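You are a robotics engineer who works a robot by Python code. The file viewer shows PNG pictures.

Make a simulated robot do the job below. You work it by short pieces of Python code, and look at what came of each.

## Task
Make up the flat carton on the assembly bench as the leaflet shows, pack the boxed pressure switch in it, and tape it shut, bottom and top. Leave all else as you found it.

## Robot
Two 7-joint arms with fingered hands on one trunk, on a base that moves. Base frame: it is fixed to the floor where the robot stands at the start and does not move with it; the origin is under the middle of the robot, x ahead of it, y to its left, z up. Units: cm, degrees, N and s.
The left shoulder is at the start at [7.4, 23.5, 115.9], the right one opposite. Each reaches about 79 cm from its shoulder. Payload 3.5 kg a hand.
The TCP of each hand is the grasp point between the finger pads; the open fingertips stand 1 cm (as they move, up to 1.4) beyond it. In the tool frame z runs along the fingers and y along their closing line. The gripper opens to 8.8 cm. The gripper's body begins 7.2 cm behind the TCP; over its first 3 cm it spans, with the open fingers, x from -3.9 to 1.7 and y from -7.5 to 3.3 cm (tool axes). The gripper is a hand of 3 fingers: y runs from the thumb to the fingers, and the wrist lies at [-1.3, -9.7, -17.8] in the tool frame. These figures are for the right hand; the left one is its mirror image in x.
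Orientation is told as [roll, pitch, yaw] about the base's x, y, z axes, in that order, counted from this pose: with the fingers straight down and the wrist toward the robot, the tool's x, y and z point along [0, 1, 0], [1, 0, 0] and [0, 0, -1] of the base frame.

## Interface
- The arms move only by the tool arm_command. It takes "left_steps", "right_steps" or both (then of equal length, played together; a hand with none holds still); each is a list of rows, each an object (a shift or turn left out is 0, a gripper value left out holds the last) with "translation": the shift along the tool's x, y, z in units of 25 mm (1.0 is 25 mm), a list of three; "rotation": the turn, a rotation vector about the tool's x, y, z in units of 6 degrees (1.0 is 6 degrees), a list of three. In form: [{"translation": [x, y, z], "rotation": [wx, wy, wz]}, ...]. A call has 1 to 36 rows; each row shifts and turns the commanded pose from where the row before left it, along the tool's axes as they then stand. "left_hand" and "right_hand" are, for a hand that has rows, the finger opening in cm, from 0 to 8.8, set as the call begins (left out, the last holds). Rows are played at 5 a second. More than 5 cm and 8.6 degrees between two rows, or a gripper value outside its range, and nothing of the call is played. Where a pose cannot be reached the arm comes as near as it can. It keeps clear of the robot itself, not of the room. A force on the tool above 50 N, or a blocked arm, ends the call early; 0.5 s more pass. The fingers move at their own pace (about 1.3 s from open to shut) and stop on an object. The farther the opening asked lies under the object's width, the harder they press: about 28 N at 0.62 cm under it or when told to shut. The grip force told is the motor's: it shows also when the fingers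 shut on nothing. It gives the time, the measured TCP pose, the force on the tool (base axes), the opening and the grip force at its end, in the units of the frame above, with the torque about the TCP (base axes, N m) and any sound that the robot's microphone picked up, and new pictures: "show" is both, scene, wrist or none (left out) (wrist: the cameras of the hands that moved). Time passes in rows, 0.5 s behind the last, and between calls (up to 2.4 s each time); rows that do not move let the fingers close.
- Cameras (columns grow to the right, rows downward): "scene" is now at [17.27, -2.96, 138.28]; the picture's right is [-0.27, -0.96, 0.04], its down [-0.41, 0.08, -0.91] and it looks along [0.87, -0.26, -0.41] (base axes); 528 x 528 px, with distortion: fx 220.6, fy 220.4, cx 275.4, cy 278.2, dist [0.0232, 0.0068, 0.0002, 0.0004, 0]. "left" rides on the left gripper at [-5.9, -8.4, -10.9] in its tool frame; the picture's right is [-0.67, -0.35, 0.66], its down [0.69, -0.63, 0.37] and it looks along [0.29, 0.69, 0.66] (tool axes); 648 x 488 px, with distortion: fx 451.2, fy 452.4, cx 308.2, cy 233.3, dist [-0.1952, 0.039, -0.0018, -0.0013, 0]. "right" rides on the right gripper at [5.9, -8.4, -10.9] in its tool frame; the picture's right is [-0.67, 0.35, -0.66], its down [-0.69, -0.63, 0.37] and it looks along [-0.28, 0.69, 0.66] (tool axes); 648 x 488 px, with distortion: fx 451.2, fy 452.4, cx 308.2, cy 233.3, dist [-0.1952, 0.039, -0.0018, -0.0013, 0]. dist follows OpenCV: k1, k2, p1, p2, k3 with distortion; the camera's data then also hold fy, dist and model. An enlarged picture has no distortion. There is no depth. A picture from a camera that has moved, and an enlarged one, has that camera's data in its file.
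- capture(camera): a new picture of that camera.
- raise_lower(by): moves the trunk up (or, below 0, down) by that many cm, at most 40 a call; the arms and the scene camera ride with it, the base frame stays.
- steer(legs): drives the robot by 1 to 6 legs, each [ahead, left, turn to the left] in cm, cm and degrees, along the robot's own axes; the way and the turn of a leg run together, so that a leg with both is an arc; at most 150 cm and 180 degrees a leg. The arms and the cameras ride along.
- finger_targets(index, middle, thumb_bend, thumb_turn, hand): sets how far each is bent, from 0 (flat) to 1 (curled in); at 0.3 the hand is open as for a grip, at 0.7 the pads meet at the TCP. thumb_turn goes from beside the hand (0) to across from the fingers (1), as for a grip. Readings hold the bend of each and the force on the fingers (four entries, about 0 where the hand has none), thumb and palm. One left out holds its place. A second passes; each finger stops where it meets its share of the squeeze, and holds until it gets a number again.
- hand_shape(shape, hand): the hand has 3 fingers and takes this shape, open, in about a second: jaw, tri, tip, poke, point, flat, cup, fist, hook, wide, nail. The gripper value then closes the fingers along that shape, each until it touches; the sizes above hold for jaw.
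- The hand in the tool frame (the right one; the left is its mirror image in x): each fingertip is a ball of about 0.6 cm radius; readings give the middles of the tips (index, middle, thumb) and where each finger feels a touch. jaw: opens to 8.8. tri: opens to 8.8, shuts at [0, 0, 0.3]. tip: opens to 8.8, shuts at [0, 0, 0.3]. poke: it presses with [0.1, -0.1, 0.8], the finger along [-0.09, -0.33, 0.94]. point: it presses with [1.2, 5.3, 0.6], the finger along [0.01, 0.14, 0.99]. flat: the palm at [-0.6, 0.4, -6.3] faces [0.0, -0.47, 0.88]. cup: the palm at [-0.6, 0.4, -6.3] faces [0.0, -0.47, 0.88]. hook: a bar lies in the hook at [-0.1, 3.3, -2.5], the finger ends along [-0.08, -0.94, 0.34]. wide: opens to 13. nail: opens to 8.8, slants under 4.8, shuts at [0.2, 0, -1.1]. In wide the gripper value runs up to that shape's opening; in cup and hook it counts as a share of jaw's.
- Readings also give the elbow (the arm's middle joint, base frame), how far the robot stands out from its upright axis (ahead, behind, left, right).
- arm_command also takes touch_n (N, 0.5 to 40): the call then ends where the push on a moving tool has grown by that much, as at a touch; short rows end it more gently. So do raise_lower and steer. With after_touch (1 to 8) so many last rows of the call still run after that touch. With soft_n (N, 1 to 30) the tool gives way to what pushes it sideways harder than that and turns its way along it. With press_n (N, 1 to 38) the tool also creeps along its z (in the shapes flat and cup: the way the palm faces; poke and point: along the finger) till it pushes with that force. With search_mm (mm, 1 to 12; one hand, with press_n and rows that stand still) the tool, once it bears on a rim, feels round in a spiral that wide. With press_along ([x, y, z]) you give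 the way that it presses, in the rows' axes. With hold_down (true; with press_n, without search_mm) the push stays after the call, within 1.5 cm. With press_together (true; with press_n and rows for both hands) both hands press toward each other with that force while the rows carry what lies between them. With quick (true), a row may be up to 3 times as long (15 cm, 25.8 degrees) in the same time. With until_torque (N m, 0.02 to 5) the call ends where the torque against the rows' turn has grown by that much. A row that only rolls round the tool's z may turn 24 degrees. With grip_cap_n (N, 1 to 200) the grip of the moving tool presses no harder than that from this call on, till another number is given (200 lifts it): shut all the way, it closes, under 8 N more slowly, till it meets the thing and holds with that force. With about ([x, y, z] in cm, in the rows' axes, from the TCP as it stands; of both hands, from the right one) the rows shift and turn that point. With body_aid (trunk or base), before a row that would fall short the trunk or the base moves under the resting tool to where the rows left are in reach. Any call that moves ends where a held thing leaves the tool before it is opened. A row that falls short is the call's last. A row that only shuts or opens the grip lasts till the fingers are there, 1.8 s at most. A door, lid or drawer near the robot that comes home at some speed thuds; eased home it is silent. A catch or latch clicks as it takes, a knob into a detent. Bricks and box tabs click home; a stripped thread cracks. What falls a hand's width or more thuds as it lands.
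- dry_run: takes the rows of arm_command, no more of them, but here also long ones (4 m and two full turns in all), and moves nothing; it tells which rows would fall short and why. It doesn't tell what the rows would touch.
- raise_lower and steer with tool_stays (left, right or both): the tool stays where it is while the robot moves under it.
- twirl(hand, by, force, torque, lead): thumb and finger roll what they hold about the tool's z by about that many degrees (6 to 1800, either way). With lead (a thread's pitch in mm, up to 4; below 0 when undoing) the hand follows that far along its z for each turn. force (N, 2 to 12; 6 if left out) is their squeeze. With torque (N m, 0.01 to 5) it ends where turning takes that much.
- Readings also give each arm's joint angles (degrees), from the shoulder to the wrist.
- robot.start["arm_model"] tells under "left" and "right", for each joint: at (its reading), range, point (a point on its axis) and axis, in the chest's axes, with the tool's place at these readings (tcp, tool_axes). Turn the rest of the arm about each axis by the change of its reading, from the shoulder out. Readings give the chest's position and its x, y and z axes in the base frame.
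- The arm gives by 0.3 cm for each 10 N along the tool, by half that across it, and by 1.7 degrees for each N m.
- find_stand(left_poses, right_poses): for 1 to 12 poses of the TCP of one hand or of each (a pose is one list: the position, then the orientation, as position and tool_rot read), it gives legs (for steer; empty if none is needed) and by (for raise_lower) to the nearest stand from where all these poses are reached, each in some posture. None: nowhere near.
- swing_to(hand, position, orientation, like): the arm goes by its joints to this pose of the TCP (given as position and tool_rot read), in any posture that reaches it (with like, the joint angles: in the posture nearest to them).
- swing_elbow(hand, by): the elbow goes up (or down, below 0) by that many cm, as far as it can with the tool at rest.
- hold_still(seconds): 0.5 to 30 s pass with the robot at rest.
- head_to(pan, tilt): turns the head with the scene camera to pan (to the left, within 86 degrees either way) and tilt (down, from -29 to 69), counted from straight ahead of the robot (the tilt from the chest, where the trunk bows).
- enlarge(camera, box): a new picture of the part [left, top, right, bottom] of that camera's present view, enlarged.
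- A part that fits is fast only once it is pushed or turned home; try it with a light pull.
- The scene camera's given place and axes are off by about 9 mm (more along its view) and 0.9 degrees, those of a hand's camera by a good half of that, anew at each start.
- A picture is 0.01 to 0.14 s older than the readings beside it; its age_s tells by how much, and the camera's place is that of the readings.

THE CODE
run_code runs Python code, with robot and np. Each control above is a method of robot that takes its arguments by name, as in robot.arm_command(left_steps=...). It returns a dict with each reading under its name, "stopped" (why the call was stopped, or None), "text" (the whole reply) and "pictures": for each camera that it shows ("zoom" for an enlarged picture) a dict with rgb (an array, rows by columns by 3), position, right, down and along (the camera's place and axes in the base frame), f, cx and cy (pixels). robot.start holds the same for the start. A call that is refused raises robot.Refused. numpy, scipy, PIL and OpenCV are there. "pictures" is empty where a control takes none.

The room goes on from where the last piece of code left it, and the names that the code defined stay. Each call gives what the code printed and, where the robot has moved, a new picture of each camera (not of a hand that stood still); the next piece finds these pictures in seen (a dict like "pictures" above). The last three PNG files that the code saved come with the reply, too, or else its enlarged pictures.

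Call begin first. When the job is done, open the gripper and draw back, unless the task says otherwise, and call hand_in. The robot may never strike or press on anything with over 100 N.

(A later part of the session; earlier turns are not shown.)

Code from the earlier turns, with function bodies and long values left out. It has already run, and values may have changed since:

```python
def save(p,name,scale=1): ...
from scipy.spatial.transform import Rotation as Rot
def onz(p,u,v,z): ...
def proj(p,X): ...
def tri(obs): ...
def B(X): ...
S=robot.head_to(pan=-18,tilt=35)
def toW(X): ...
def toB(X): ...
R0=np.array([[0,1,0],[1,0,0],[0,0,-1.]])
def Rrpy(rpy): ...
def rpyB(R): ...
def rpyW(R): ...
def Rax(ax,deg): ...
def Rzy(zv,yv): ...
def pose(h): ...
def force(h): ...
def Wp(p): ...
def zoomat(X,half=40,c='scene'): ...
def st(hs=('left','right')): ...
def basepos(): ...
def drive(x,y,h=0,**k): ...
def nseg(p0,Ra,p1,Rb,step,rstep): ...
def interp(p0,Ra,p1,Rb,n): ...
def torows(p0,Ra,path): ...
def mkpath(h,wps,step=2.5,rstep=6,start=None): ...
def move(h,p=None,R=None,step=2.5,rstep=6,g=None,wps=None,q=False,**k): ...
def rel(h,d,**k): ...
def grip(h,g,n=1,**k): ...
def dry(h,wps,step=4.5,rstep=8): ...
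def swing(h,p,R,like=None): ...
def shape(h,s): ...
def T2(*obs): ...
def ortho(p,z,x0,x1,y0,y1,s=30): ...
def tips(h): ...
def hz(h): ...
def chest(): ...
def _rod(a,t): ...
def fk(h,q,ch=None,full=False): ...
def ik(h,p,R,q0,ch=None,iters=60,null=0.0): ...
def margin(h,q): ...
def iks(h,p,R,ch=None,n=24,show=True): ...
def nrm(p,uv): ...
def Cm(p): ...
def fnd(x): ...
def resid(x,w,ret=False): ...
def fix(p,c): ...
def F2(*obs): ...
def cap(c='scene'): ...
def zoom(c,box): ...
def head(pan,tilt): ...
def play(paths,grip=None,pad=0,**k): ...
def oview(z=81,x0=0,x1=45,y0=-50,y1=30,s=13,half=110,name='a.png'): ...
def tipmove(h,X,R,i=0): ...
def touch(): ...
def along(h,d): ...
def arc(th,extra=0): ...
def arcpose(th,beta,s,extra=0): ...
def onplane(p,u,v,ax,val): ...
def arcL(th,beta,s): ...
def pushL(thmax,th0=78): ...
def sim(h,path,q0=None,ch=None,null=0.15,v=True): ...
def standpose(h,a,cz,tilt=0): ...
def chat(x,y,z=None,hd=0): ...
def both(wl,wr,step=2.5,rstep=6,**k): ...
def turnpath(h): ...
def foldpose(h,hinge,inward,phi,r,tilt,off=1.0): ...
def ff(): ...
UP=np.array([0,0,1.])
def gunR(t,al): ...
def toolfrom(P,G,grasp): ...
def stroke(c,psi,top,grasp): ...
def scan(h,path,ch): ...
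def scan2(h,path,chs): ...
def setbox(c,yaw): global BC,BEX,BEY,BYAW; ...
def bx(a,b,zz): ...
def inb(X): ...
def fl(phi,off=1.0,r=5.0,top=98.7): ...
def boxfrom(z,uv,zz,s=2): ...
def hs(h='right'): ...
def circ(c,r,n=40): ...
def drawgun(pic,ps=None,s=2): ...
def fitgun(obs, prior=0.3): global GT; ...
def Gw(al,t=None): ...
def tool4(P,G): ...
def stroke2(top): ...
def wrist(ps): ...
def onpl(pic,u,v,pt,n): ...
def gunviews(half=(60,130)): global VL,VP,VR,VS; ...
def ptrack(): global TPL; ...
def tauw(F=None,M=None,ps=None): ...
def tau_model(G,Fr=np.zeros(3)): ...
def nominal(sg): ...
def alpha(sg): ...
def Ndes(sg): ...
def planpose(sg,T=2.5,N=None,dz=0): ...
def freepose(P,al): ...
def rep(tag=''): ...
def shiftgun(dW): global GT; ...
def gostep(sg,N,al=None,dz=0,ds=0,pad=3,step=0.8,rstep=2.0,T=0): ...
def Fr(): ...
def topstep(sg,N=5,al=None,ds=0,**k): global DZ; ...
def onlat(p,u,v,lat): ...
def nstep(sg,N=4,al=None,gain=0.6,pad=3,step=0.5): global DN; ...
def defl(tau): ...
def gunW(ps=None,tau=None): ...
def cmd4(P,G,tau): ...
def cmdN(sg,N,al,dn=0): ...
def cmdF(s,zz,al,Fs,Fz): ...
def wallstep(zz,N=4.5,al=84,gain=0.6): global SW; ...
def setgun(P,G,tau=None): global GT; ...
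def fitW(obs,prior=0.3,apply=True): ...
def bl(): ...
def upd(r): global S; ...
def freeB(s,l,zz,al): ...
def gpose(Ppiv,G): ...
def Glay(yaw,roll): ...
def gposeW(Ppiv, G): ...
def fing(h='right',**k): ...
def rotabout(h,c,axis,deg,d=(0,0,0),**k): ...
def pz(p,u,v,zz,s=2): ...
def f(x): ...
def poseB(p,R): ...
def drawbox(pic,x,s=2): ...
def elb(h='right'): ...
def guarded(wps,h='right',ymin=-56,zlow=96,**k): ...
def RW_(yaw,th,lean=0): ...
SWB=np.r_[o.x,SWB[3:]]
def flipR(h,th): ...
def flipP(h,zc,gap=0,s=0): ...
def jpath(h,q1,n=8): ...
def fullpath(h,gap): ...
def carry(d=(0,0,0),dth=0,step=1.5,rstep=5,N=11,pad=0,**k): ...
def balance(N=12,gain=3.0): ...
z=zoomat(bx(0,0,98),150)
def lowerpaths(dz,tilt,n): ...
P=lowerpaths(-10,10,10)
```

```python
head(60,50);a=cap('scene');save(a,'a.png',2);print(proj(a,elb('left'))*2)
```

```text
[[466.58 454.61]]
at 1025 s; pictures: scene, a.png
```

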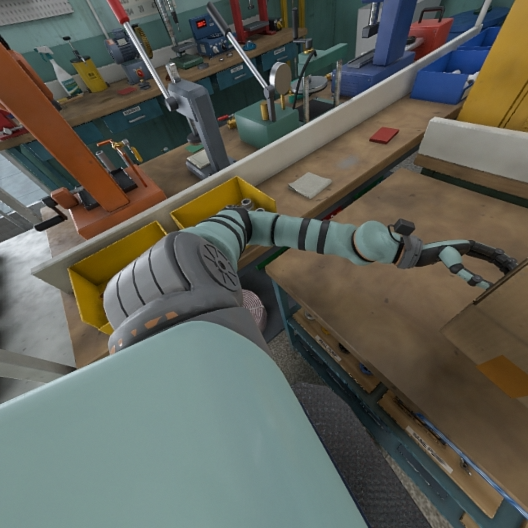

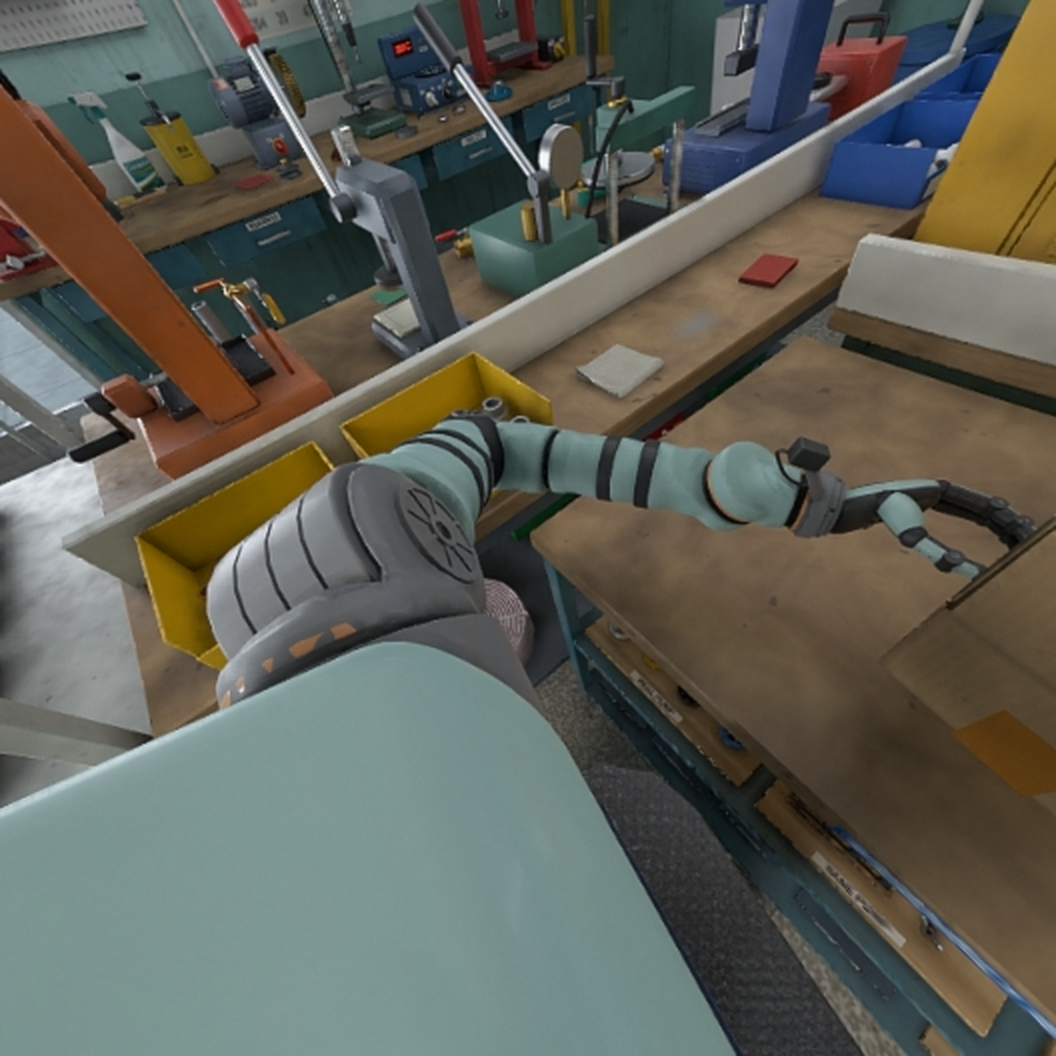

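```python
for zz in [80,85,88,92,96]:
    print(zz,'bench edge',pz(a,625,417,zz).round(0),pz(a,480,520,zz).round(0),'bin corner',pz(a,551,403,zz).round(0))
head(0,45);b=cap('scene')
print('cloth corner',tri([(a,620/2,399/2),(b,39,282)]),'red pad',tri([(a,770/2,289/2),(b,81,187)]))
```

```text
80 bench edge [27. 68. 80.] [-5. 67. 80.] bin corner [21. 81. 80.]
85 bench edge [23. 63. 85.] [-6. 62. 85.] bin corner [17. 75. 85.]
88 bench edge [20. 60. 88.] [-7. 60. 88.] bin corner [15. 72. 88.]
92 bench edge [16. 57. 92.] [-8. 56. 92.] bin corner [12. 67. 92.]
96 bench edge [13. 53. 96.] [-9. 52. 96.] bin corner [ 9. 62. 96.]
cloth corner (array([29.68, 71.95, 79.76]), [0.31, 0.31]) red pad (array([63.95, 68.31, 86.2 ]), [0.05, 0.05])
at 1027 s; pictures: scene
```

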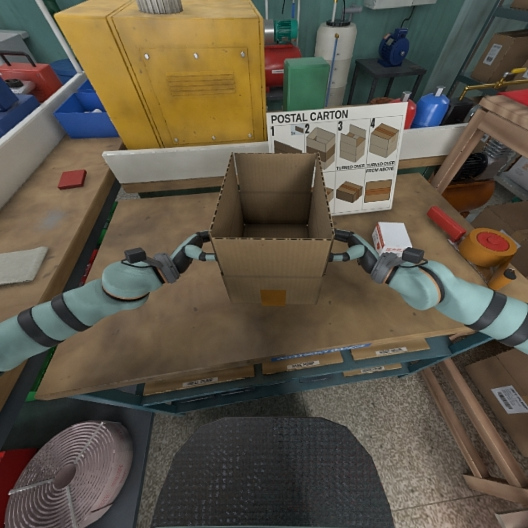

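```python
play(lowerpaths(-5,6,6),press_n=11,press_together=True,pad=1);st();print(S['left_joint angles'])
play(lowerpaths(-4,4,6),press_n=11,press_together=True,pad=2);st();print(S['left_joint angles'],S['left_finger forces'],S['right_finger forces'])
z=zoomat(bx(0,-3,90),110);save(z,'a.png',2)
```

```text
left p [19.59 17.63 91.88] rpy [-85.4   5.4  -8.1] F [ 0.89 10.27  0.3 ] M [-0.07  0.02 -0.08] w 4.53 gf 0.1 elb [-6. 59. 98.]
right p [16.61 -1.93 91.84] rpy [82.4  4.9 -9.9] F [ -0.72 -11.6   -0.9 ] M [ 0.06 -0.03 -0.06] w 4.46 gf 0.1 elb [-18. -35. 100.]
[31.1, 58.3, -42.7, 110.4, -46.6, 5.6, -168.7]
left p [19.55 17.57 87.86] rpy [-81.4   5.1  -7.8] F [ 0.59 12.17 -0.5 ] M [-0.04 -0.04 -0.36] w 4.5 gf 0.0 elb [-6. 58. 96.]
right p [16.52 -1.87 87.89] rpy [ 78.3   4.5 -10. ] F [ -1.09 -11.47  -0.9 ] M [0.05 0.05 0.14] w 4.43 gf 0.1 elb [-18. -35.  99.]
[29.9, 55.8, -44.2, 106.5, -50.3, 7.1, -171.7] [0.7, 0.0, 0.1, 0.0, 11.1, 0.0] [3.9, 0.1, 0.0, 0.0, 7.8, 0.0]
at 1031 s; pictures: scene, right, left, a.png
```

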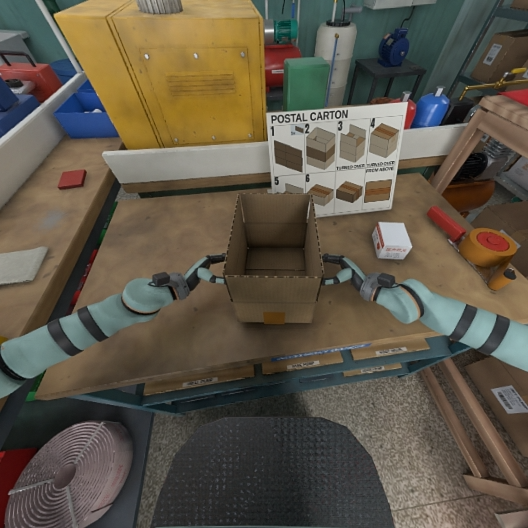

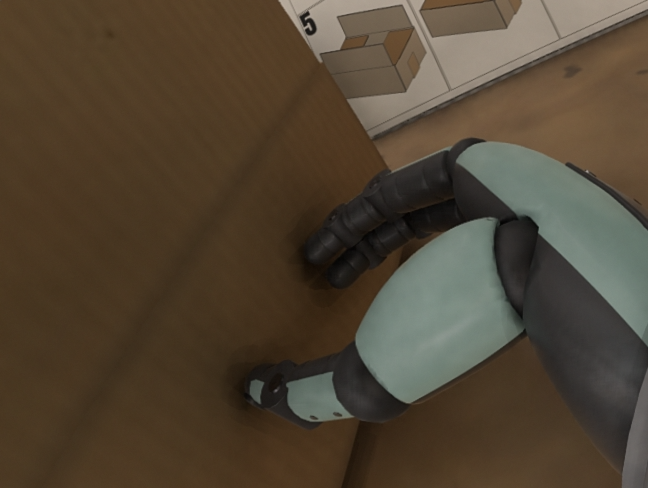

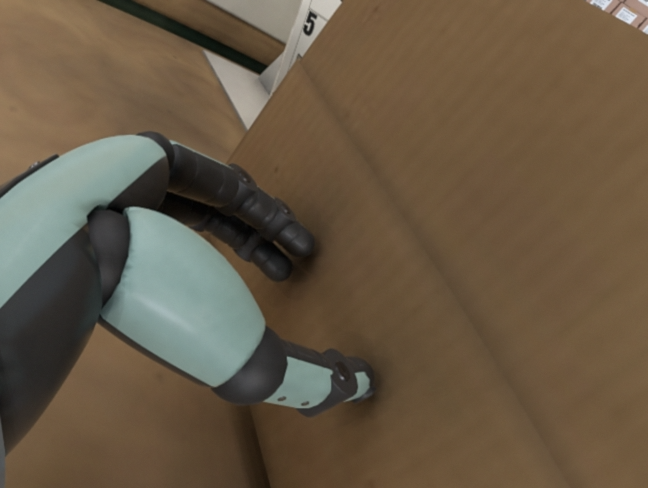

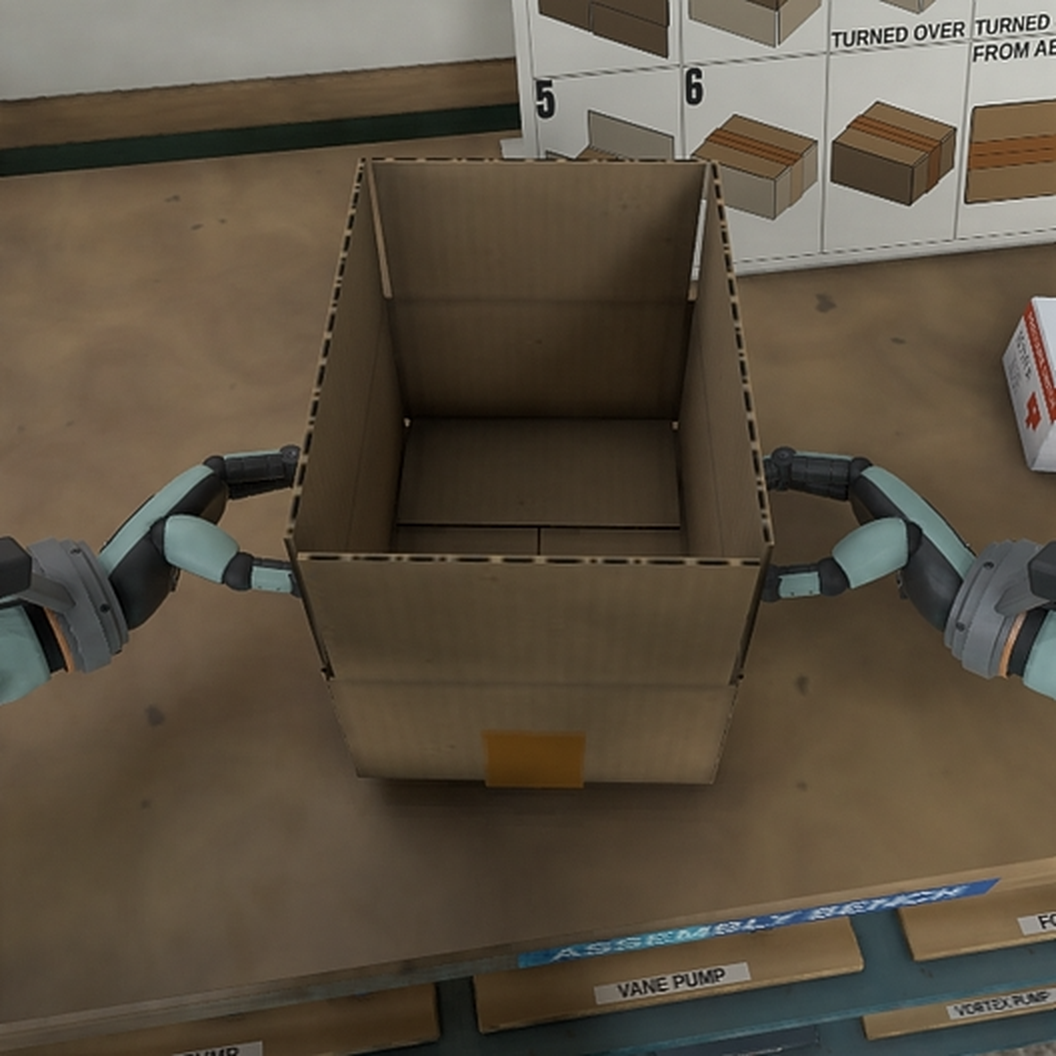

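```python
import inspect
st()
carry((0,0,-0.7),step=0.25,N=11,pad=3)
```

```text
left p [19.55 17.57 87.86] rpy [-81.4   5.1  -7.8] F [ 0.59 12.17 -0.5 ] M [-0.04 -0.04 -0.36] w 4.5 gf 0.0 elb [-6. 58. 96.]
right p [16.52 -1.87 87.89] rpy [ 78.3   4.5 -10. ] F [ -1.09 -11.47  -0.9 ] M [0.05 0.05 0.14] w 4.43 gf 0.1 elb [-18. -35.  99.]
left p [19.43 17.71 87.19] rpy [-81.6   5.2  -7.8] F [ 0.99 10.55 -1.2 ] M [-0.03  0.02 -0.27] w 4.39 gf 0.2 elb [-6. 58. 96.]
right p [16.64 -1.97 87.29] rpy [ 78.3   4.4 -10. ] F [ -1.12 -10.93  -0.4 ] M [-0.01  0.06  0.12] w 4.46 gf 0.0 elb [-18. -34.  98.]
[0.6, 0.0, 0.0, 0.1, 9.8, 0.0] [3.4, 0.1, 0.0, 0.0, 7.1, 0.0] span 19.88
at 1033 s; pictures: scene, right, left
```

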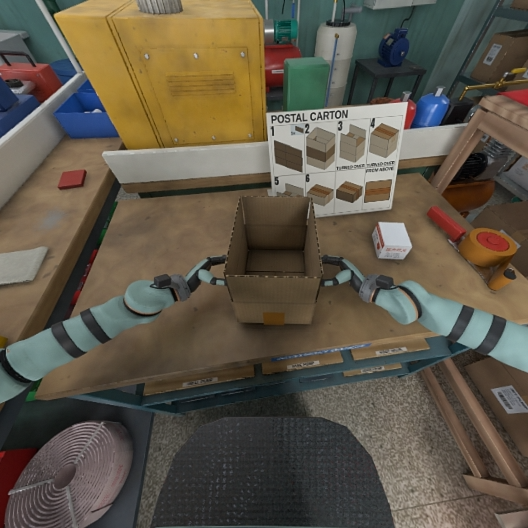

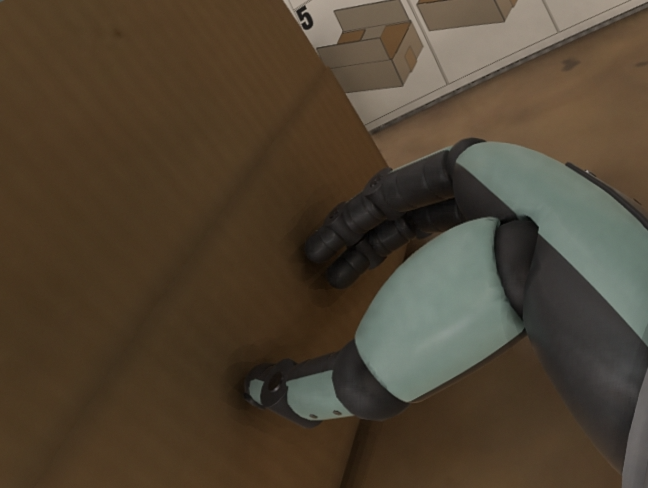

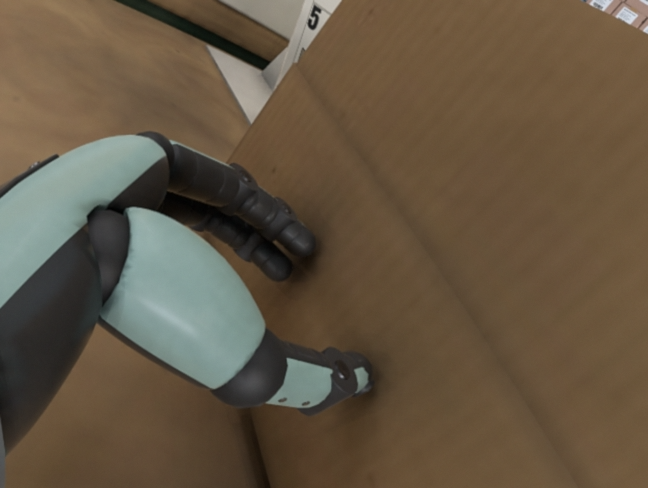

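```python
carry((0,0,-0.45),step=0.2,N=11,pad=3)
```

```text
left p [19.57 17.67 86.84] rpy [-81.6   5.2  -7.9] F [ 0.43 11.7   0.2 ] M [-0.04 -0.04 -0.4 ] w 4.51 gf 0.0 elb [-6. 58. 95.]
right p [16.5  -1.97 86.81] rpy [ 78.5   4.5 -10.1] F [ -0.69 -11.82   0.4 ] M [ 0.05 -0.03  0.19] w 4.45 gf 0.0 elb [-18. -35.  98.]
[0.6, 0.1, 0.0, 0.0, 11.7, 0.0] [3.1, 0.1, 0.1, 0.1, 9.1, 0.0] span 19.88
at 1034 s; pictures: scene, right, left
```

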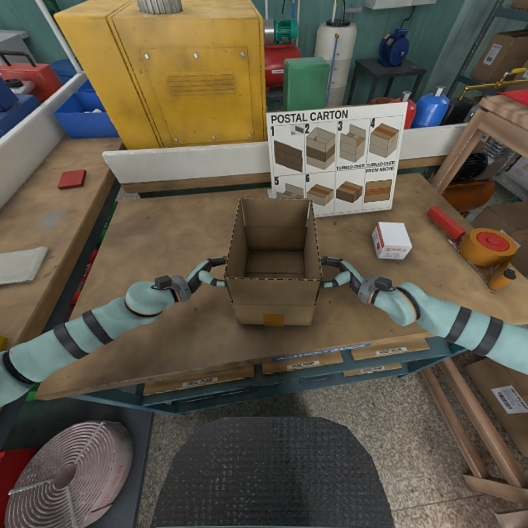

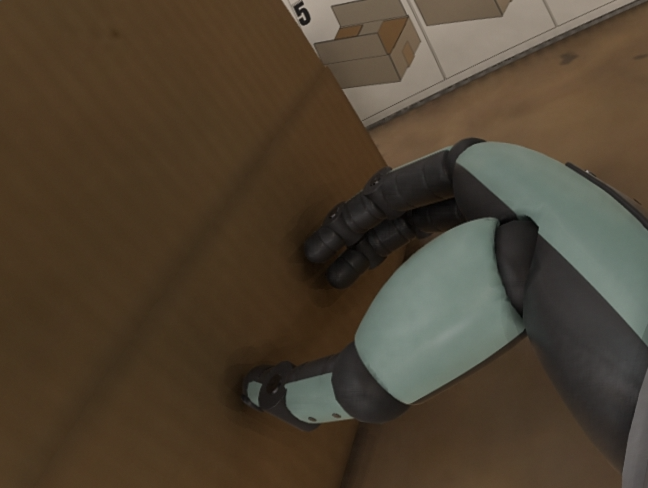

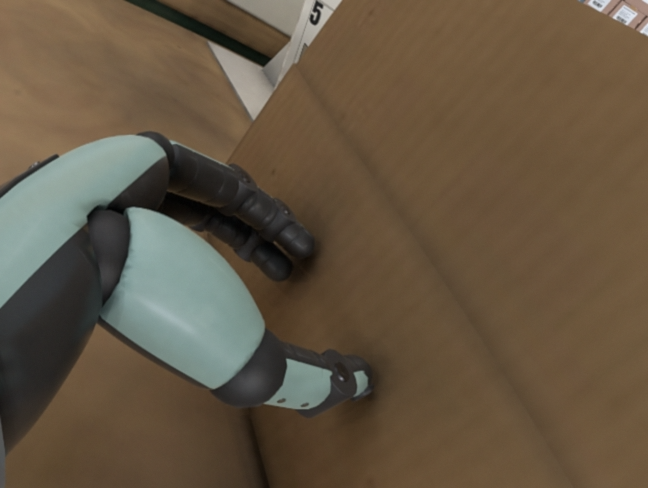

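```python
pl,Rl=pose('left');pr_,Rr_=pose('right');ax=pl-pr_;ax/=np.linalg.norm(ax)
both([(pl+ax*1.2,Rl)],[(pr_-ax*1.2,Rr_)],step=0.3,pad=2)
print(S['left_joints'] if 'left_joints' in S else [k for k in S])
```

```text
left p [19.54 18.54 86.79] rpy [-81.5   5.3  -7.7] F [ 0.51 -0.07 -0.1 ] M [-0.03  0.01  0.  ] w 4.42 gf 0.1 elb [-7. 58. 94.]
right p [16.53 -2.58 86.82] rpy [78.3  4.4 -9.9] F [ 0.7   0.82 -0.5 ] M [-0.    0.02 -0.02] w 4.52 gf 0.0 elb [-17. -35.  99.]
['stopped', 'text', 't', 'left_position', 'left_tool_rot', 'left_force', 'left_mean force', 'left_moment', 'left_gripper_width', 'left_finger_force', 'left_shape', 'left_bend', 'left_finger forces', 'left_fingertips', 'left_joint angles', 'left_elbow', 'right_position', 'right_tool_rot', 'right_force', 'right_mean force', 'right_moment', 'right_gripper_width', 'right_finger_force', 'right_shape', 'right_bend', 'right_finger forces', 'right_fingertips', 'right_joint angles', 'right_elbow', "left joints allow a turn about the tool's z of", "right joints allow a turn about the tool's z of", 'trunk travel left (down, up)', 'robot x, y, heading', 'stands out', 'chest position', 'chest axes', 'head pan, tilt', 'stops so far', 'pictures']
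at 1036 s; pictures: scene, right, left
```

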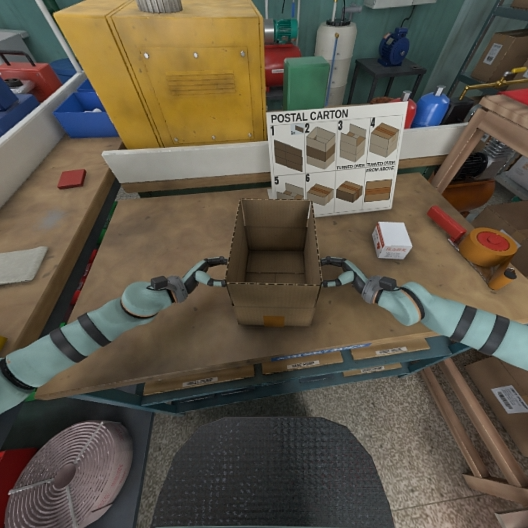

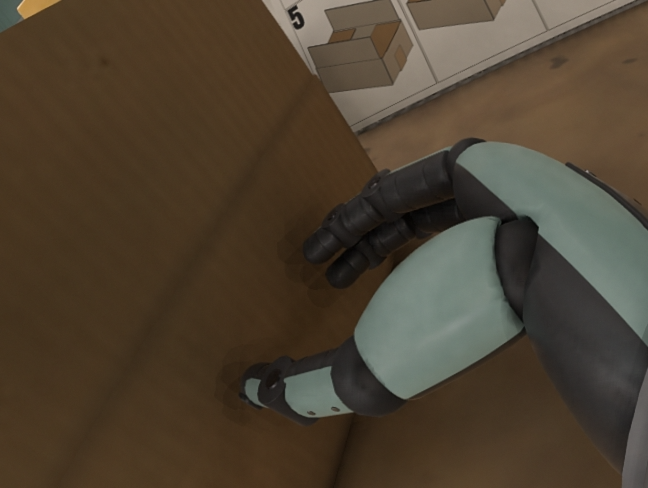

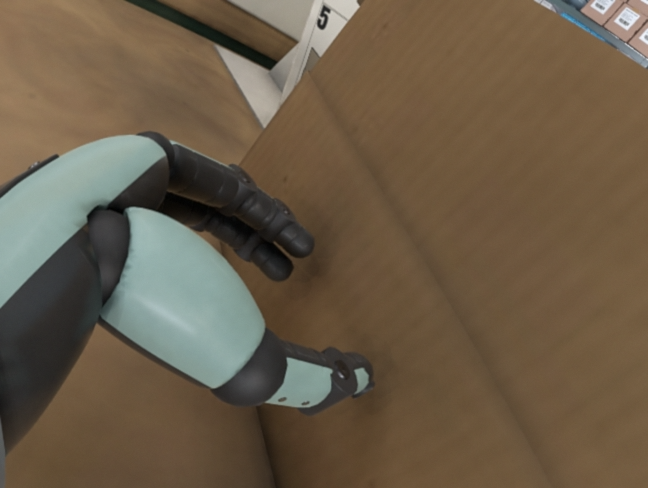

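```python
pl,Rl=pose('left');pr_,Rr_=pose('right')
both([(pl+ax*2.0+UP*2,Rl)],[(pr_-ax*2.0+UP*2,Rr_)],step=0.8,pad=1)
print(S['left_joint angles'],S['right_joint angles'],S['trunk travel left (down, up)'])
upd(robot.raise_lower(by=8));st();print(chest(),basepos())
```

```text
left p [19.89 20.46 88.74] rpy [-81.6   5.3  -7.7] F [ 0.54  0.03 -0.7 ] M [ 0.01  0.03 -0.02] w 4.42 gf 0.1 elb [-9. 59. 95.]
right p [16.23 -4.62 88.73] rpy [78.3  4.4 -9.9] F [-0.38  0.13  0.1 ] M [-0.04 -0.03 -0.01] w 4.52 gf 0.2 elb [-18. -36. 102.]
[22.7, 53.6, -32.1, 106.4, -68.1, 17.7, -161.8] [38.1, 66.7, -56.2, 109.3, -127.8, -6.7, -80.8] [-21.1, 24.4]
left p [19.98 20.6  96.66] rpy [-81.5   5.3  -7.8] F [-0.41  0.04  0.3 ] M [0.02 0.   0.01] w 4.42 gf 0.1 elb [-10.  56. 101.]
right p [16.24 -4.74 96.68] rpy [78.4  4.5 -9.9] F [-0.19  0.07 -0.1 ] M [-0.   -0.01  0.02] w 4.52 gf 0.0 elb [-17. -35. 112.]
(array([-31.13,  15.11, 121.48]), array([[ 0.99,  0.15,  0.07],
       [-0.14,  0.99, -0.01],
       [-0.07,  0.  ,  1.  ]])) [-30.98  15.17  -8.3 ]
at 1039 s; pictures: scene, right, left
```

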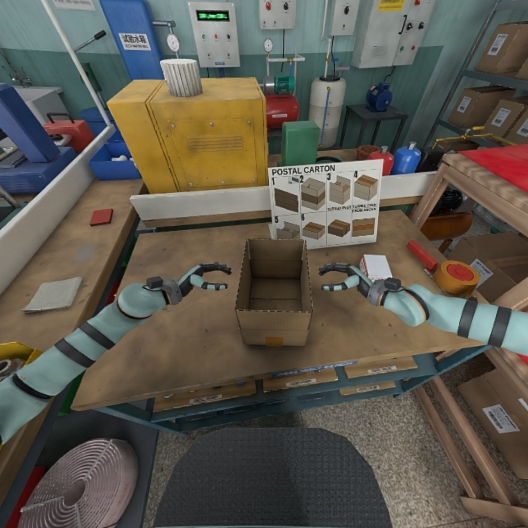

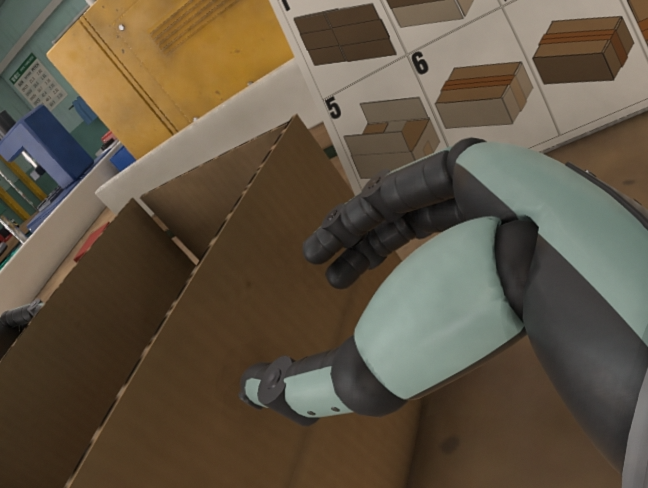

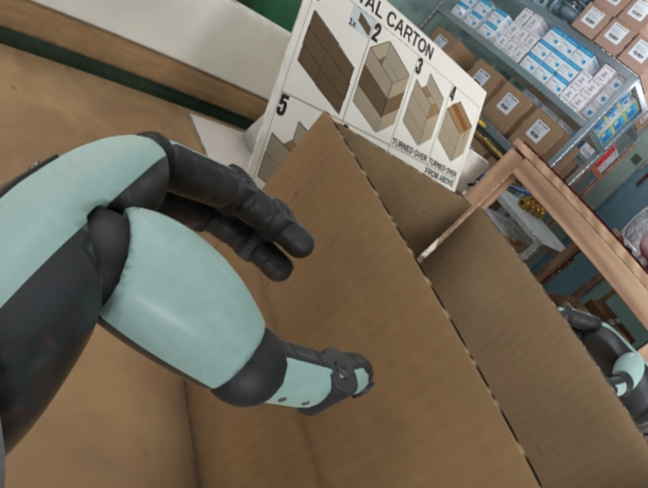

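```python
upd(robot.raise_lower(by=10));st();print(chest()[0])
pL=np.array([12,32,108.]);RL=Rax('z',-20)@R0
pR=np.array([18,-22,108.]);RR=Rax('z',-8)@R0
o=sim('left',mkpath('left',[(pL,RL)]));o=sim('right',mkpath('right',[(pR,RR)]))
dry('left',[(pL,RL)]);dry('right',[(pR,RR)])
iks('left',pL,RL);iks('right',pR,RR);
```

```text
left p [ 20.04  20.37 106.68] rpy [-81.5   5.3  -7.9] F [0.43 1.55 0.1 ] M [ 0.01 -0.03 -0.01] w 4.42 gf 0.1 elb [-11.  55. 111.]
right p [ 16.19  -4.67 106.69] rpy [ 78.3   4.6 -10. ] F [-0.13 -0.06  0.3 ] M [ 0.03 -0.01 -0.01] w 4.52 gf 0.1 elb [-18. -34. 123.]
[-32.86  15.39 131.34]
left worst err 0.01 min margin 10 end q [  68.   82.  -81.  134. -154.   66. -125.] elbow [ -6.  62. 135.]
right worst err 0.01 min margin 31 end q [  85.   73.  -99.  101. -133.   49. -128.] elbow [-15. -34. 138.]
every row is in reach
left fingertips at the last pose, as now bent (base frame): [[200.4, -9.6, 107.8], [200.4, -8.2, 107.7], [194.7, -9.0, 107.8]]
every row is in reach
right fingertips at the last pose, as now bent (base frame): [[223.7, -57.2, 107.8], [223.9, -58.5, 107.7], [218.1, -58.7, 107.8]]
left [ 19.  -8.  15. 132. 122. 147. 100.] margin 12 elbow [-15.  33. 104.]
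left [ 36.  72. -42. 133.  70. -84.  81.] margin 11 elbow [ -8.  63. 125.]
left [  70.   82.  -84.  134. -154.   65. -123.] margin 10 elbow [ -6.  62. 135.]
left [-61. 146.  42. 126.  49. -38. 110.] margin 1 elbow [ -6.  54. 146.]
right [  32.   32.   -4.   99.   62. -109.   51.] margin 45 elbow [-16. -25. 111.]
right [ 49.  66. -48. 100.  73. -75.  68.] margin 44 elbow [-17. -35. 126.]
right [  85.   73.  -99.  101. -133.   49. -128.] margin 31 elbow [-15. -34. 138.]
right [ 51. -16.  51. 100. 122. 113. 105.] margin 7 elbow [ -9.  -2. 113.]
at 1041 s; pictures: scene, right, left
```

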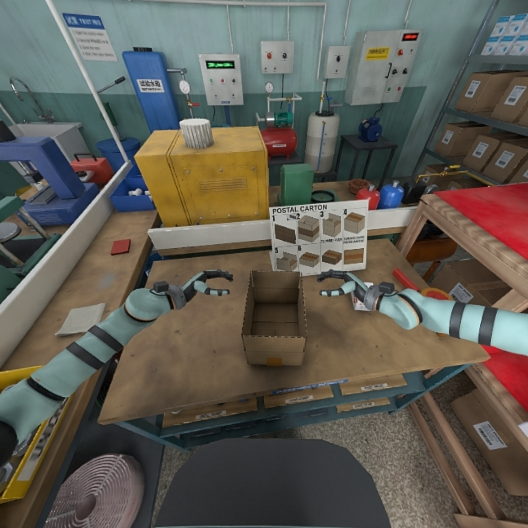

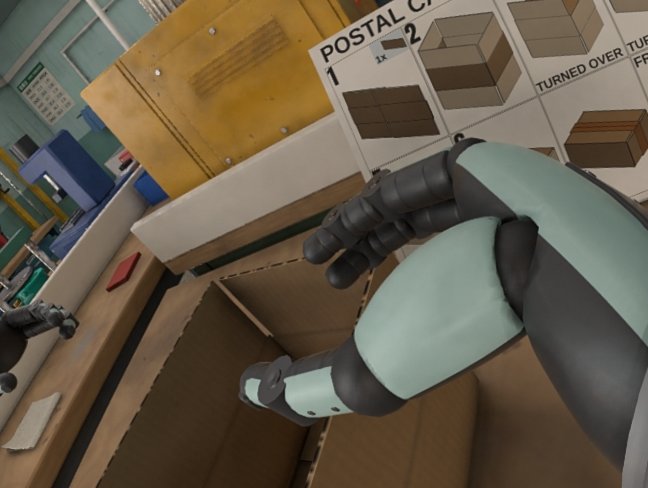

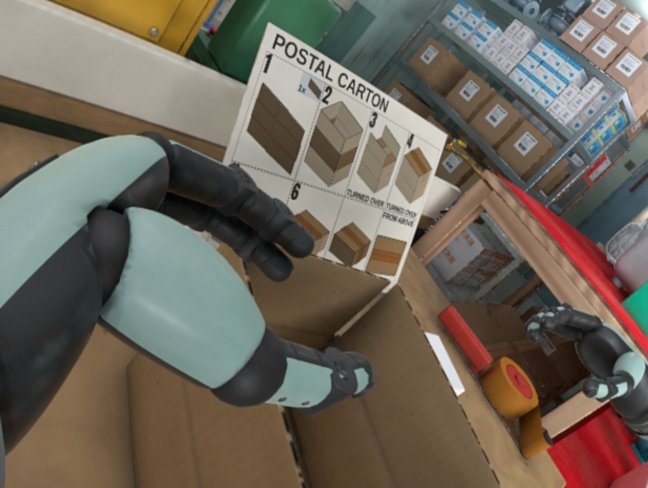

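```python
pl,Rl=pose('left');pr_,Rr_=pose('right')
both([(pl+[0,5,8],Rl)],[(pr_+[0,-5,8],Rr_)])
pL=np.array([18,32,114.]);RL=Rax('z',-10)@R0
pR=np.array([20,-20,114.]);RR=Rax('z',-8)@R0
oL=iks('left',pL,RL);oR=iks('right',pR,RR)
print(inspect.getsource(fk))
for h,o in [('left',oL),('right',oR)]:
    q=[x[0] for x in o if x[0][5]<-60][0]
    print(h,S[h+'_joint angles'],q.round(0))
    for r in jpath(h,q): print('  ',r[0].round(0),r[2][3].round(0),r[2][5].round(0))
```

```text
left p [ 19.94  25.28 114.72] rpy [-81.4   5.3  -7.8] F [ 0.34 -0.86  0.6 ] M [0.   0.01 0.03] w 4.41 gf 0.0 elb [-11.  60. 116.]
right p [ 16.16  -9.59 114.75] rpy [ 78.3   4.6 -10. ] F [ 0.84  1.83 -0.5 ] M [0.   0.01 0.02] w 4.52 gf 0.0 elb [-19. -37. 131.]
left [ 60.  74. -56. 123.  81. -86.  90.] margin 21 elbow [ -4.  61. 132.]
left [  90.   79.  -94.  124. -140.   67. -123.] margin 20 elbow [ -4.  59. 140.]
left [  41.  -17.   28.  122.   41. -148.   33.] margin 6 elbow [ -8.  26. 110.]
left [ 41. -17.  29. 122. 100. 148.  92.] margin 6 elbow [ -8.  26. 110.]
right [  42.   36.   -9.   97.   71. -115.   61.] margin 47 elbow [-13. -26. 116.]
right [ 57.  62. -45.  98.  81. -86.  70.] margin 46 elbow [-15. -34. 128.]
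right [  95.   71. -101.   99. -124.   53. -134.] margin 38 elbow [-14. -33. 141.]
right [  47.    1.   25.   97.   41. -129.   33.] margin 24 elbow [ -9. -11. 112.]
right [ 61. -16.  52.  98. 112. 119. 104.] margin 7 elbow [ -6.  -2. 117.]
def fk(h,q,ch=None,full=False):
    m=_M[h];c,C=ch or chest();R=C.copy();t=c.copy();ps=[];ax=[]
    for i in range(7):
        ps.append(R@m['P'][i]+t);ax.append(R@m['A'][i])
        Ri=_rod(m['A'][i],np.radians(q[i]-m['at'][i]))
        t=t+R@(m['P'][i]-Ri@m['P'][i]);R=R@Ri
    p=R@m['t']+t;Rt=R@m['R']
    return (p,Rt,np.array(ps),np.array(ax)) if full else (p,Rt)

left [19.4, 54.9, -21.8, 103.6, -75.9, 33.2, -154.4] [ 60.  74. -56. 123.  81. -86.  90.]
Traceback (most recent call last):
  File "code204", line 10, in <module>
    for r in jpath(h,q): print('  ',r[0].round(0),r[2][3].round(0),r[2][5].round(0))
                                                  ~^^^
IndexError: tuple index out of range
at 1042 s; pictures: scene, right, left
```

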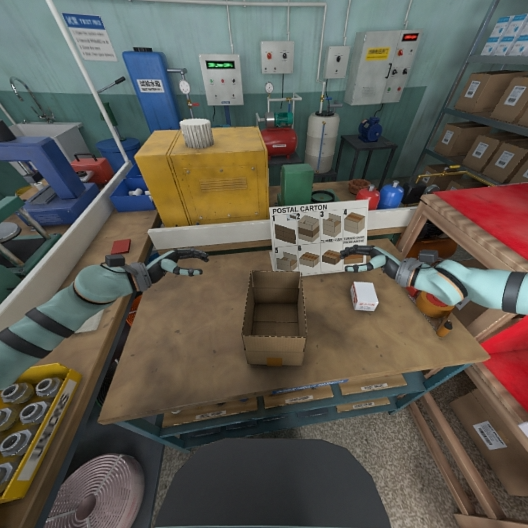

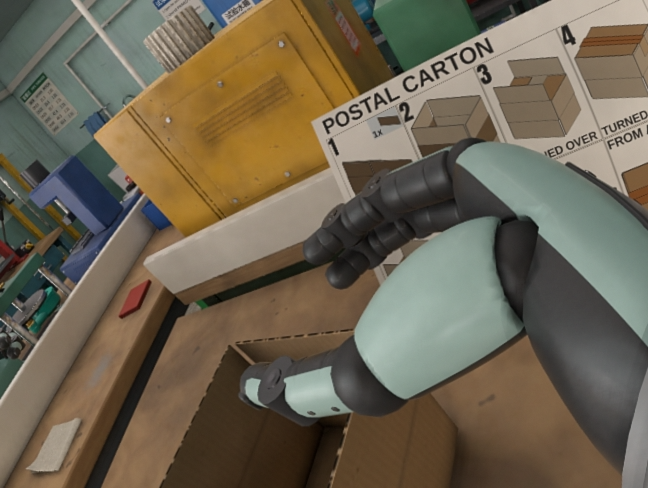

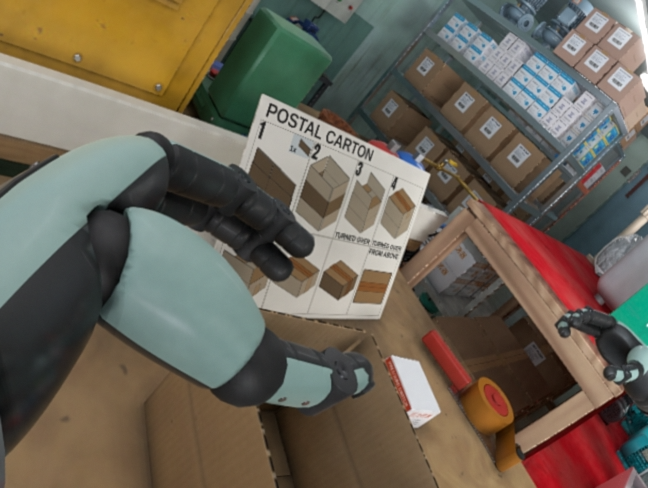

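```python
def jshow(h,q1,n=8):
    q0=np.array(S[h+'_joint angles'],float)
    for f_ in np.linspace(0,1,n):
        p,R,ps,_=fk(h,q0+(np.array(q1)-q0)*f_,full=True);print('  tcp',p.round(0),'elb',ps[3].round(0),'wr',ps[5].round(0))
qL=ik('left',pL,RL,np.array([42,36,-9,120,71,-115,61.]),None,80,0.0)[0];qR=np.array([42,36,-9,97,71,-115,61.])
print(qL.round(0));jshow('left',qL);print(S['right_joint angles']);jshow('right',qR)
```

```text
[  33.   39.  -11.  122.   83. -131.   83.]
  tcp [ 20.  26. 115.] elb [-11.  60. 115.] wr [ 13.  45. 117.]
  tcp [ 24.  27. 125.] elb [-11.  59. 115.] wr [ 13.  43. 119.]
  tcp [ 29.  33. 130.] elb [-10.  58. 114.] wr [ 12.  41. 121.]
  tcp [ 32.  38. 128.] elb [ -9.  57. 114.] wr [ 12.  39. 124.]
  tcp [ 31.  39. 123.] elb [ -8.  56. 114.] wr [ 11.  38. 126.]
  tcp [ 28.  37. 118.] elb [ -7.  55. 114.] wr [ 11.  37. 128.]
  tcp [ 23.  34. 115.] elb [ -6.  54. 114.] wr [ 10.  36. 130.]
  tcp [ 18.  32. 114.] elb [ -5.  52. 114.] wr [  9.  35. 132.]
[61.6, 76.4, -84.7, 103.7, -123.0, -20.8, -59.6]
  tcp [ 16.  -9. 115.] elb [-19. -37. 131.] wr [  3. -25. 118.]
  tcp [ 20.  -8. 127.] elb [-17. -36. 129.] wr [  6. -22. 120.]
  tcp [ 23. -13. 135.] elb [-16. -34. 127.] wr [  8. -19. 123.]
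  tcp [ 25. -21. 137.] elb [-14. -33. 125.] wr [  9. -17. 125.]
  tcp [ 26. -27. 133.] elb [-14. -32. 123.] wr [ 10. -16. 128.]
  tcp [ 25. -29. 125.] elb [-13. -30. 120.] wr [ 10. -16. 130.]
  tcp [ 23. -26. 118.] elb [-13. -28. 118.] wr [ 11. -18. 131.]
  tcp [ 20. -20. 114.] elb [-13. -26. 116.] wr [ 10. -20. 132.]
at 1042 s; pictures: none, as the robot has not moved
```

```python
swing('left',pL,RL,like=qL);print(S['left_joint angles'])
swing('right',pR,RR,like=qR);print(S['right_joint angles'])
```

```text
Traceback (most recent call last):
  File "code206", line 1, in <module>
    swing('left',pL,RL,like=qL);print(S['left_joint angles'])
    ~~~~~^^^^^^^^^^^^^^^^^^^^^^
  File "code9", line 84, in swing
    upd(robot.swing_to(hand=h,position=toB(p).tolist(),orientation=rpyB(R).tolist(),**k));st(h)
        ~~~~~~~~~~~~~~^^^^^^^^^^^^^^^^^^^^^^^^^^^^^^^^^^^^^^^^^^^^^^^^^^^^^^^^^^^^^^^^^^
Refused: it found no way there; nothing moved
at 1042 s; pictures: scene
```

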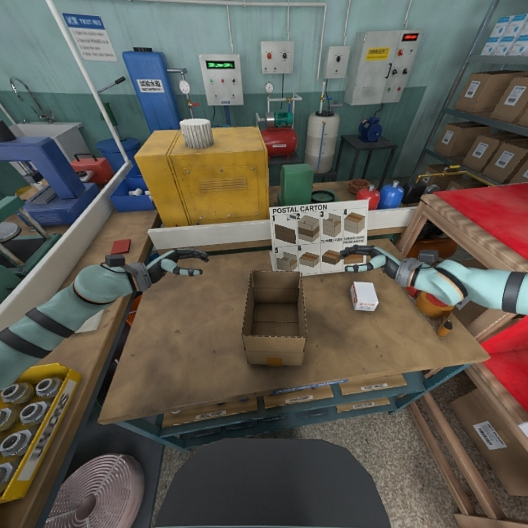

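```python
def swingq(h,q):
    p,R=fk(h,np.array(q,float));swing(h,p,R,like=q);print(S[h+'_joint angles'])
q0=np.array(S['left_joint angles']);qL=np.array([35,45,-18,110,75,-100,70.])
jshow('left',qL)
try:
    swingq('left',(q0+qL)/2);swingq('left',qL)
except robot.Refused as e: print(e)
```

```text
tcp [ 20.  26. 115.] elb [-11.  60. 115.] wr [ 13.  45. 117.]
  tcp [ 24.  27. 124.] elb [-10.  59. 115.] wr [ 13.  43. 119.]
  tcp [ 29.  32. 128.] elb [ -9.  59. 115.] wr [ 13.  42. 120.]
  tcp [ 33.  36. 127.] elb [ -8.  58. 115.] wr [ 14.  41. 122.]
  tcp [ 34.  38. 122.] elb [ -8.  57. 115.] wr [ 14.  39. 124.]
  tcp [ 32.  36. 117.] elb [ -7.  56. 115.] wr [ 14.  38. 125.]
  tcp [ 28.  33. 113.] elb [ -6.  55. 115.] wr [ 14.  37. 127.]
  tcp [ 23.  30. 112.] elb [ -5.  54. 116.] wr [ 13.  36. 129.]
left p [ 33.77  37.16 124.8 ] rpy [109.1  14.  -66.6] F [ 0.44 -0.26  0.1 ] M [-0.02  0.02 -0.01] w 4.41 gf 0.1 elb [ -8.  57. 115.]
[26.5, 49.7, -19.3, 107.3, -0.9, -33.2, -42.2]
left p [ 22.64  29.69 111.89] rpy [ -9.9  -1.8 -11.3] F [-0.15  0.48 -0.3 ] M [-0.03 -0.04 -0.02] w 4.41 gf 0.1 elb [ -5.  55. 117.]
[35.2, 46.3, -18.9, 111.1, 75.3, -99.4, 71.4]
at 1046 s; pictures: scene, left
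```

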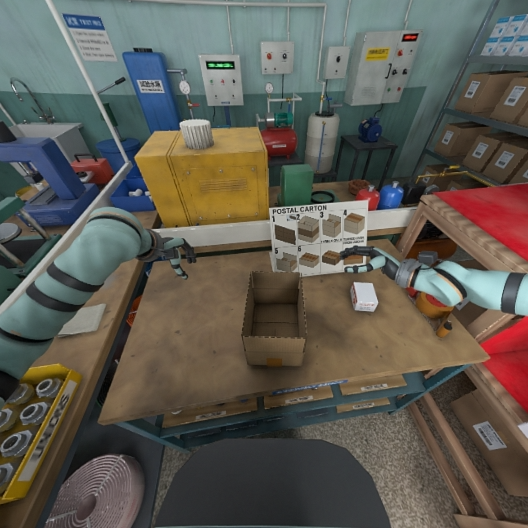

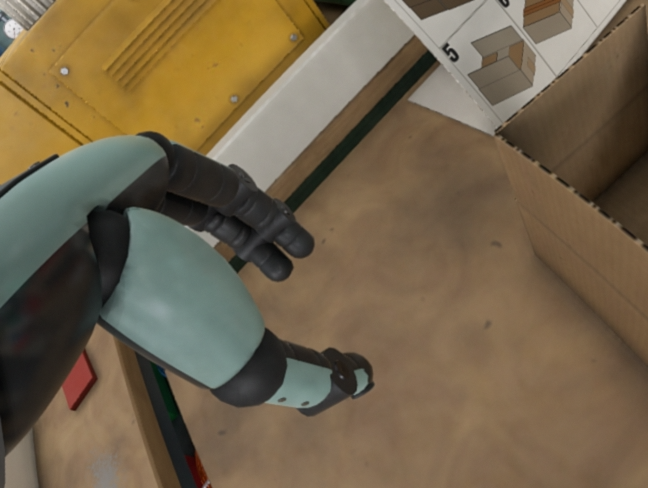

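```python
q0=np.array(S['right_joint angles']);qR=np.array([42,42,-15,97,71,-100,61.])
jshow('right',qR)
try:
    swingq('right',(q0+qR)/2);swingq('right',qR)
except robot.Refused as e: print(e)
zc=zoomat(np.array([18,8,90.]),70);zs=zoomat(np.array([28,-28,83.]),30)
```

```text
tcp [ 16.  -9. 115.] elb [-19. -37. 132.] wr [  3. -25. 118.]
  tcp [ 20.  -9. 126.] elb [-18. -36. 130.] wr [  6. -22. 120.]
  tcp [ 23. -14. 133.] elb [-16. -35. 128.] wr [  8. -20. 122.]
  tcp [ 26. -21. 135.] elb [-15. -34. 126.] wr [  9. -18. 124.]
  tcp [ 27. -27. 131.] elb [-14. -33. 124.] wr [ 10. -17. 127.]
  tcp [ 27. -28. 124.] elb [-14. -31. 122.] wr [ 10. -18. 129.]
  tcp [ 25. -25. 118.] elb [-14. -30. 120.] wr [ 10. -19. 130.]
  tcp [ 21. -19. 114.] elb [-14. -29. 118.] wr [ 10. -21. 131.]
right p [ 26.58 -24.24 133.94] rpy [-127.7    8.4   32.9] F [ 0.07  0.19 -0.4 ] M [ 0.03 -0.02 -0.01] w 4.49 gf 0.1 elb [-15. -34. 127.]
[54.3, 61.5, -54.7, 101.4, -24.6, -63.6, 4.7]
right p [ 21.62 -18.92 114.87] rpy [ 6.  -4.5 -8.1] F [ 0.35 -0.22  0.9 ] M [ 0.01 -0.01  0.01] w 4.55 gf 0.1 elb [-14. -29. 118.]
[42.4, 43.8, -16.3, 98.3, 71.9, -99.6, 63.0]
at 1050 s; pictures: scene, right, 1034_zoom.png, 1036_zoom.png
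```

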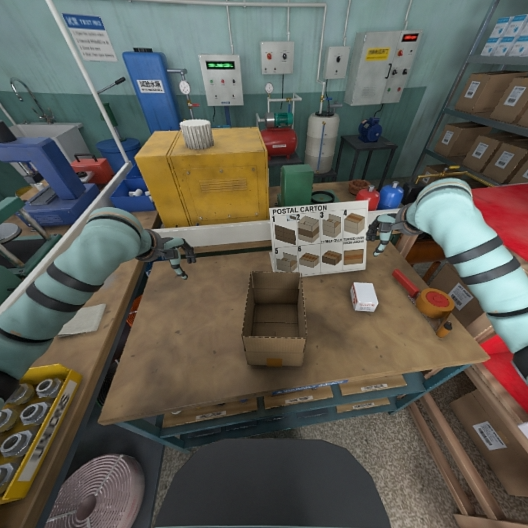

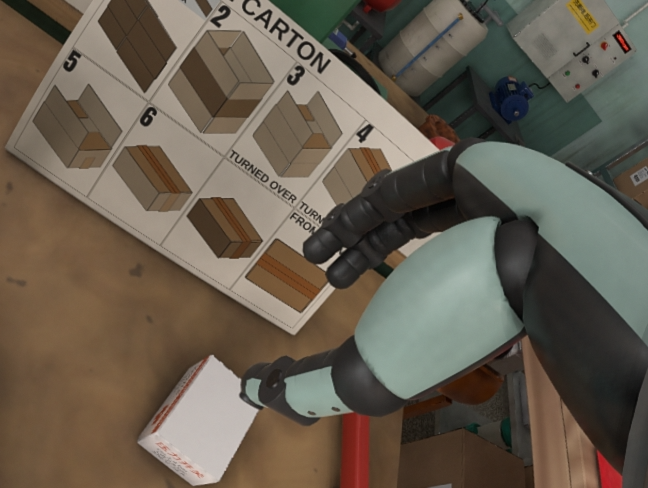

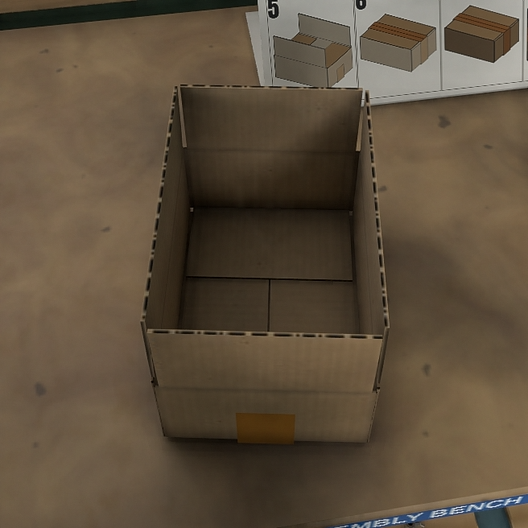

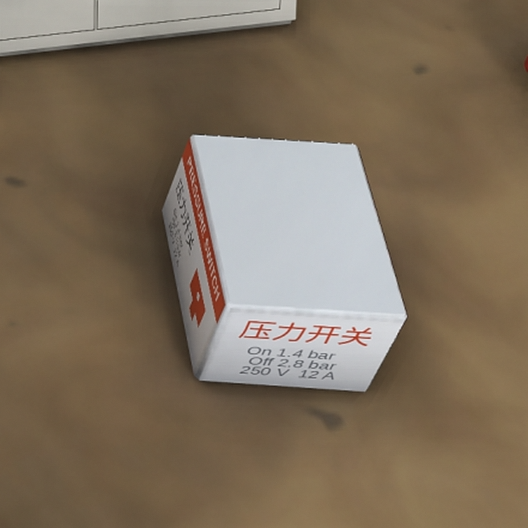

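```python
boxfrom(zc,[(143,322),(176,87),(388,326),(369,91)],98.6,s=1)
print(inb(np.array([onz(zc,165,437,80.3),onz(zc,369,443,80.3)])))
q=np.array([onz(zs,u,v,85.42) for u,v in [(227,306),(191,136),(408,317),(357,145)]]);print(q,q.mean(0))
d=q[1]-q[0]+q[3]-q[2];print(np.degrees(np.arctan2(d[1],d[0])),np.linalg.norm(d)/2,np.linalg.norm(q[0]-q[2]))
rp=seen['right'] if False else cap('right')
qq=np.array([onz(rp,u,v,85.42) for u,v in [(155,434),(211,355),(218,482)]]);print(qq)
print(SWB)
```

```text
box [19.43  7.61  0.  ] -9.215525349700304
[[-11.72   8.6   98.6 ]
 [ 11.75   8.64  98.6 ]
 [-11.64  -8.6   98.6 ]
 [ 11.62  -8.64  98.6 ]]
[[-12.38   8.66  80.3 ]
 [-12.49  -8.78  80.3 ]]
[[ 24.47 -24.01  85.42]
 [ 34.04 -26.19  85.42]
 [ 22.86 -31.34  85.42]
 [ 32.46 -33.48  85.42]] [ 28.46 -28.75  85.42]
-12.710805184479597 9.821796597313572 7.50814856343355
[[ 24.46 -23.81  85.42]
 [ 34.12 -25.97  85.42]
 [ 22.9  -31.03  85.42]]
[ 59.72 -45.13 -13.74   9.75   7.36   5.42]
at 1050 s; pictures: none, as the robot has not moved
```

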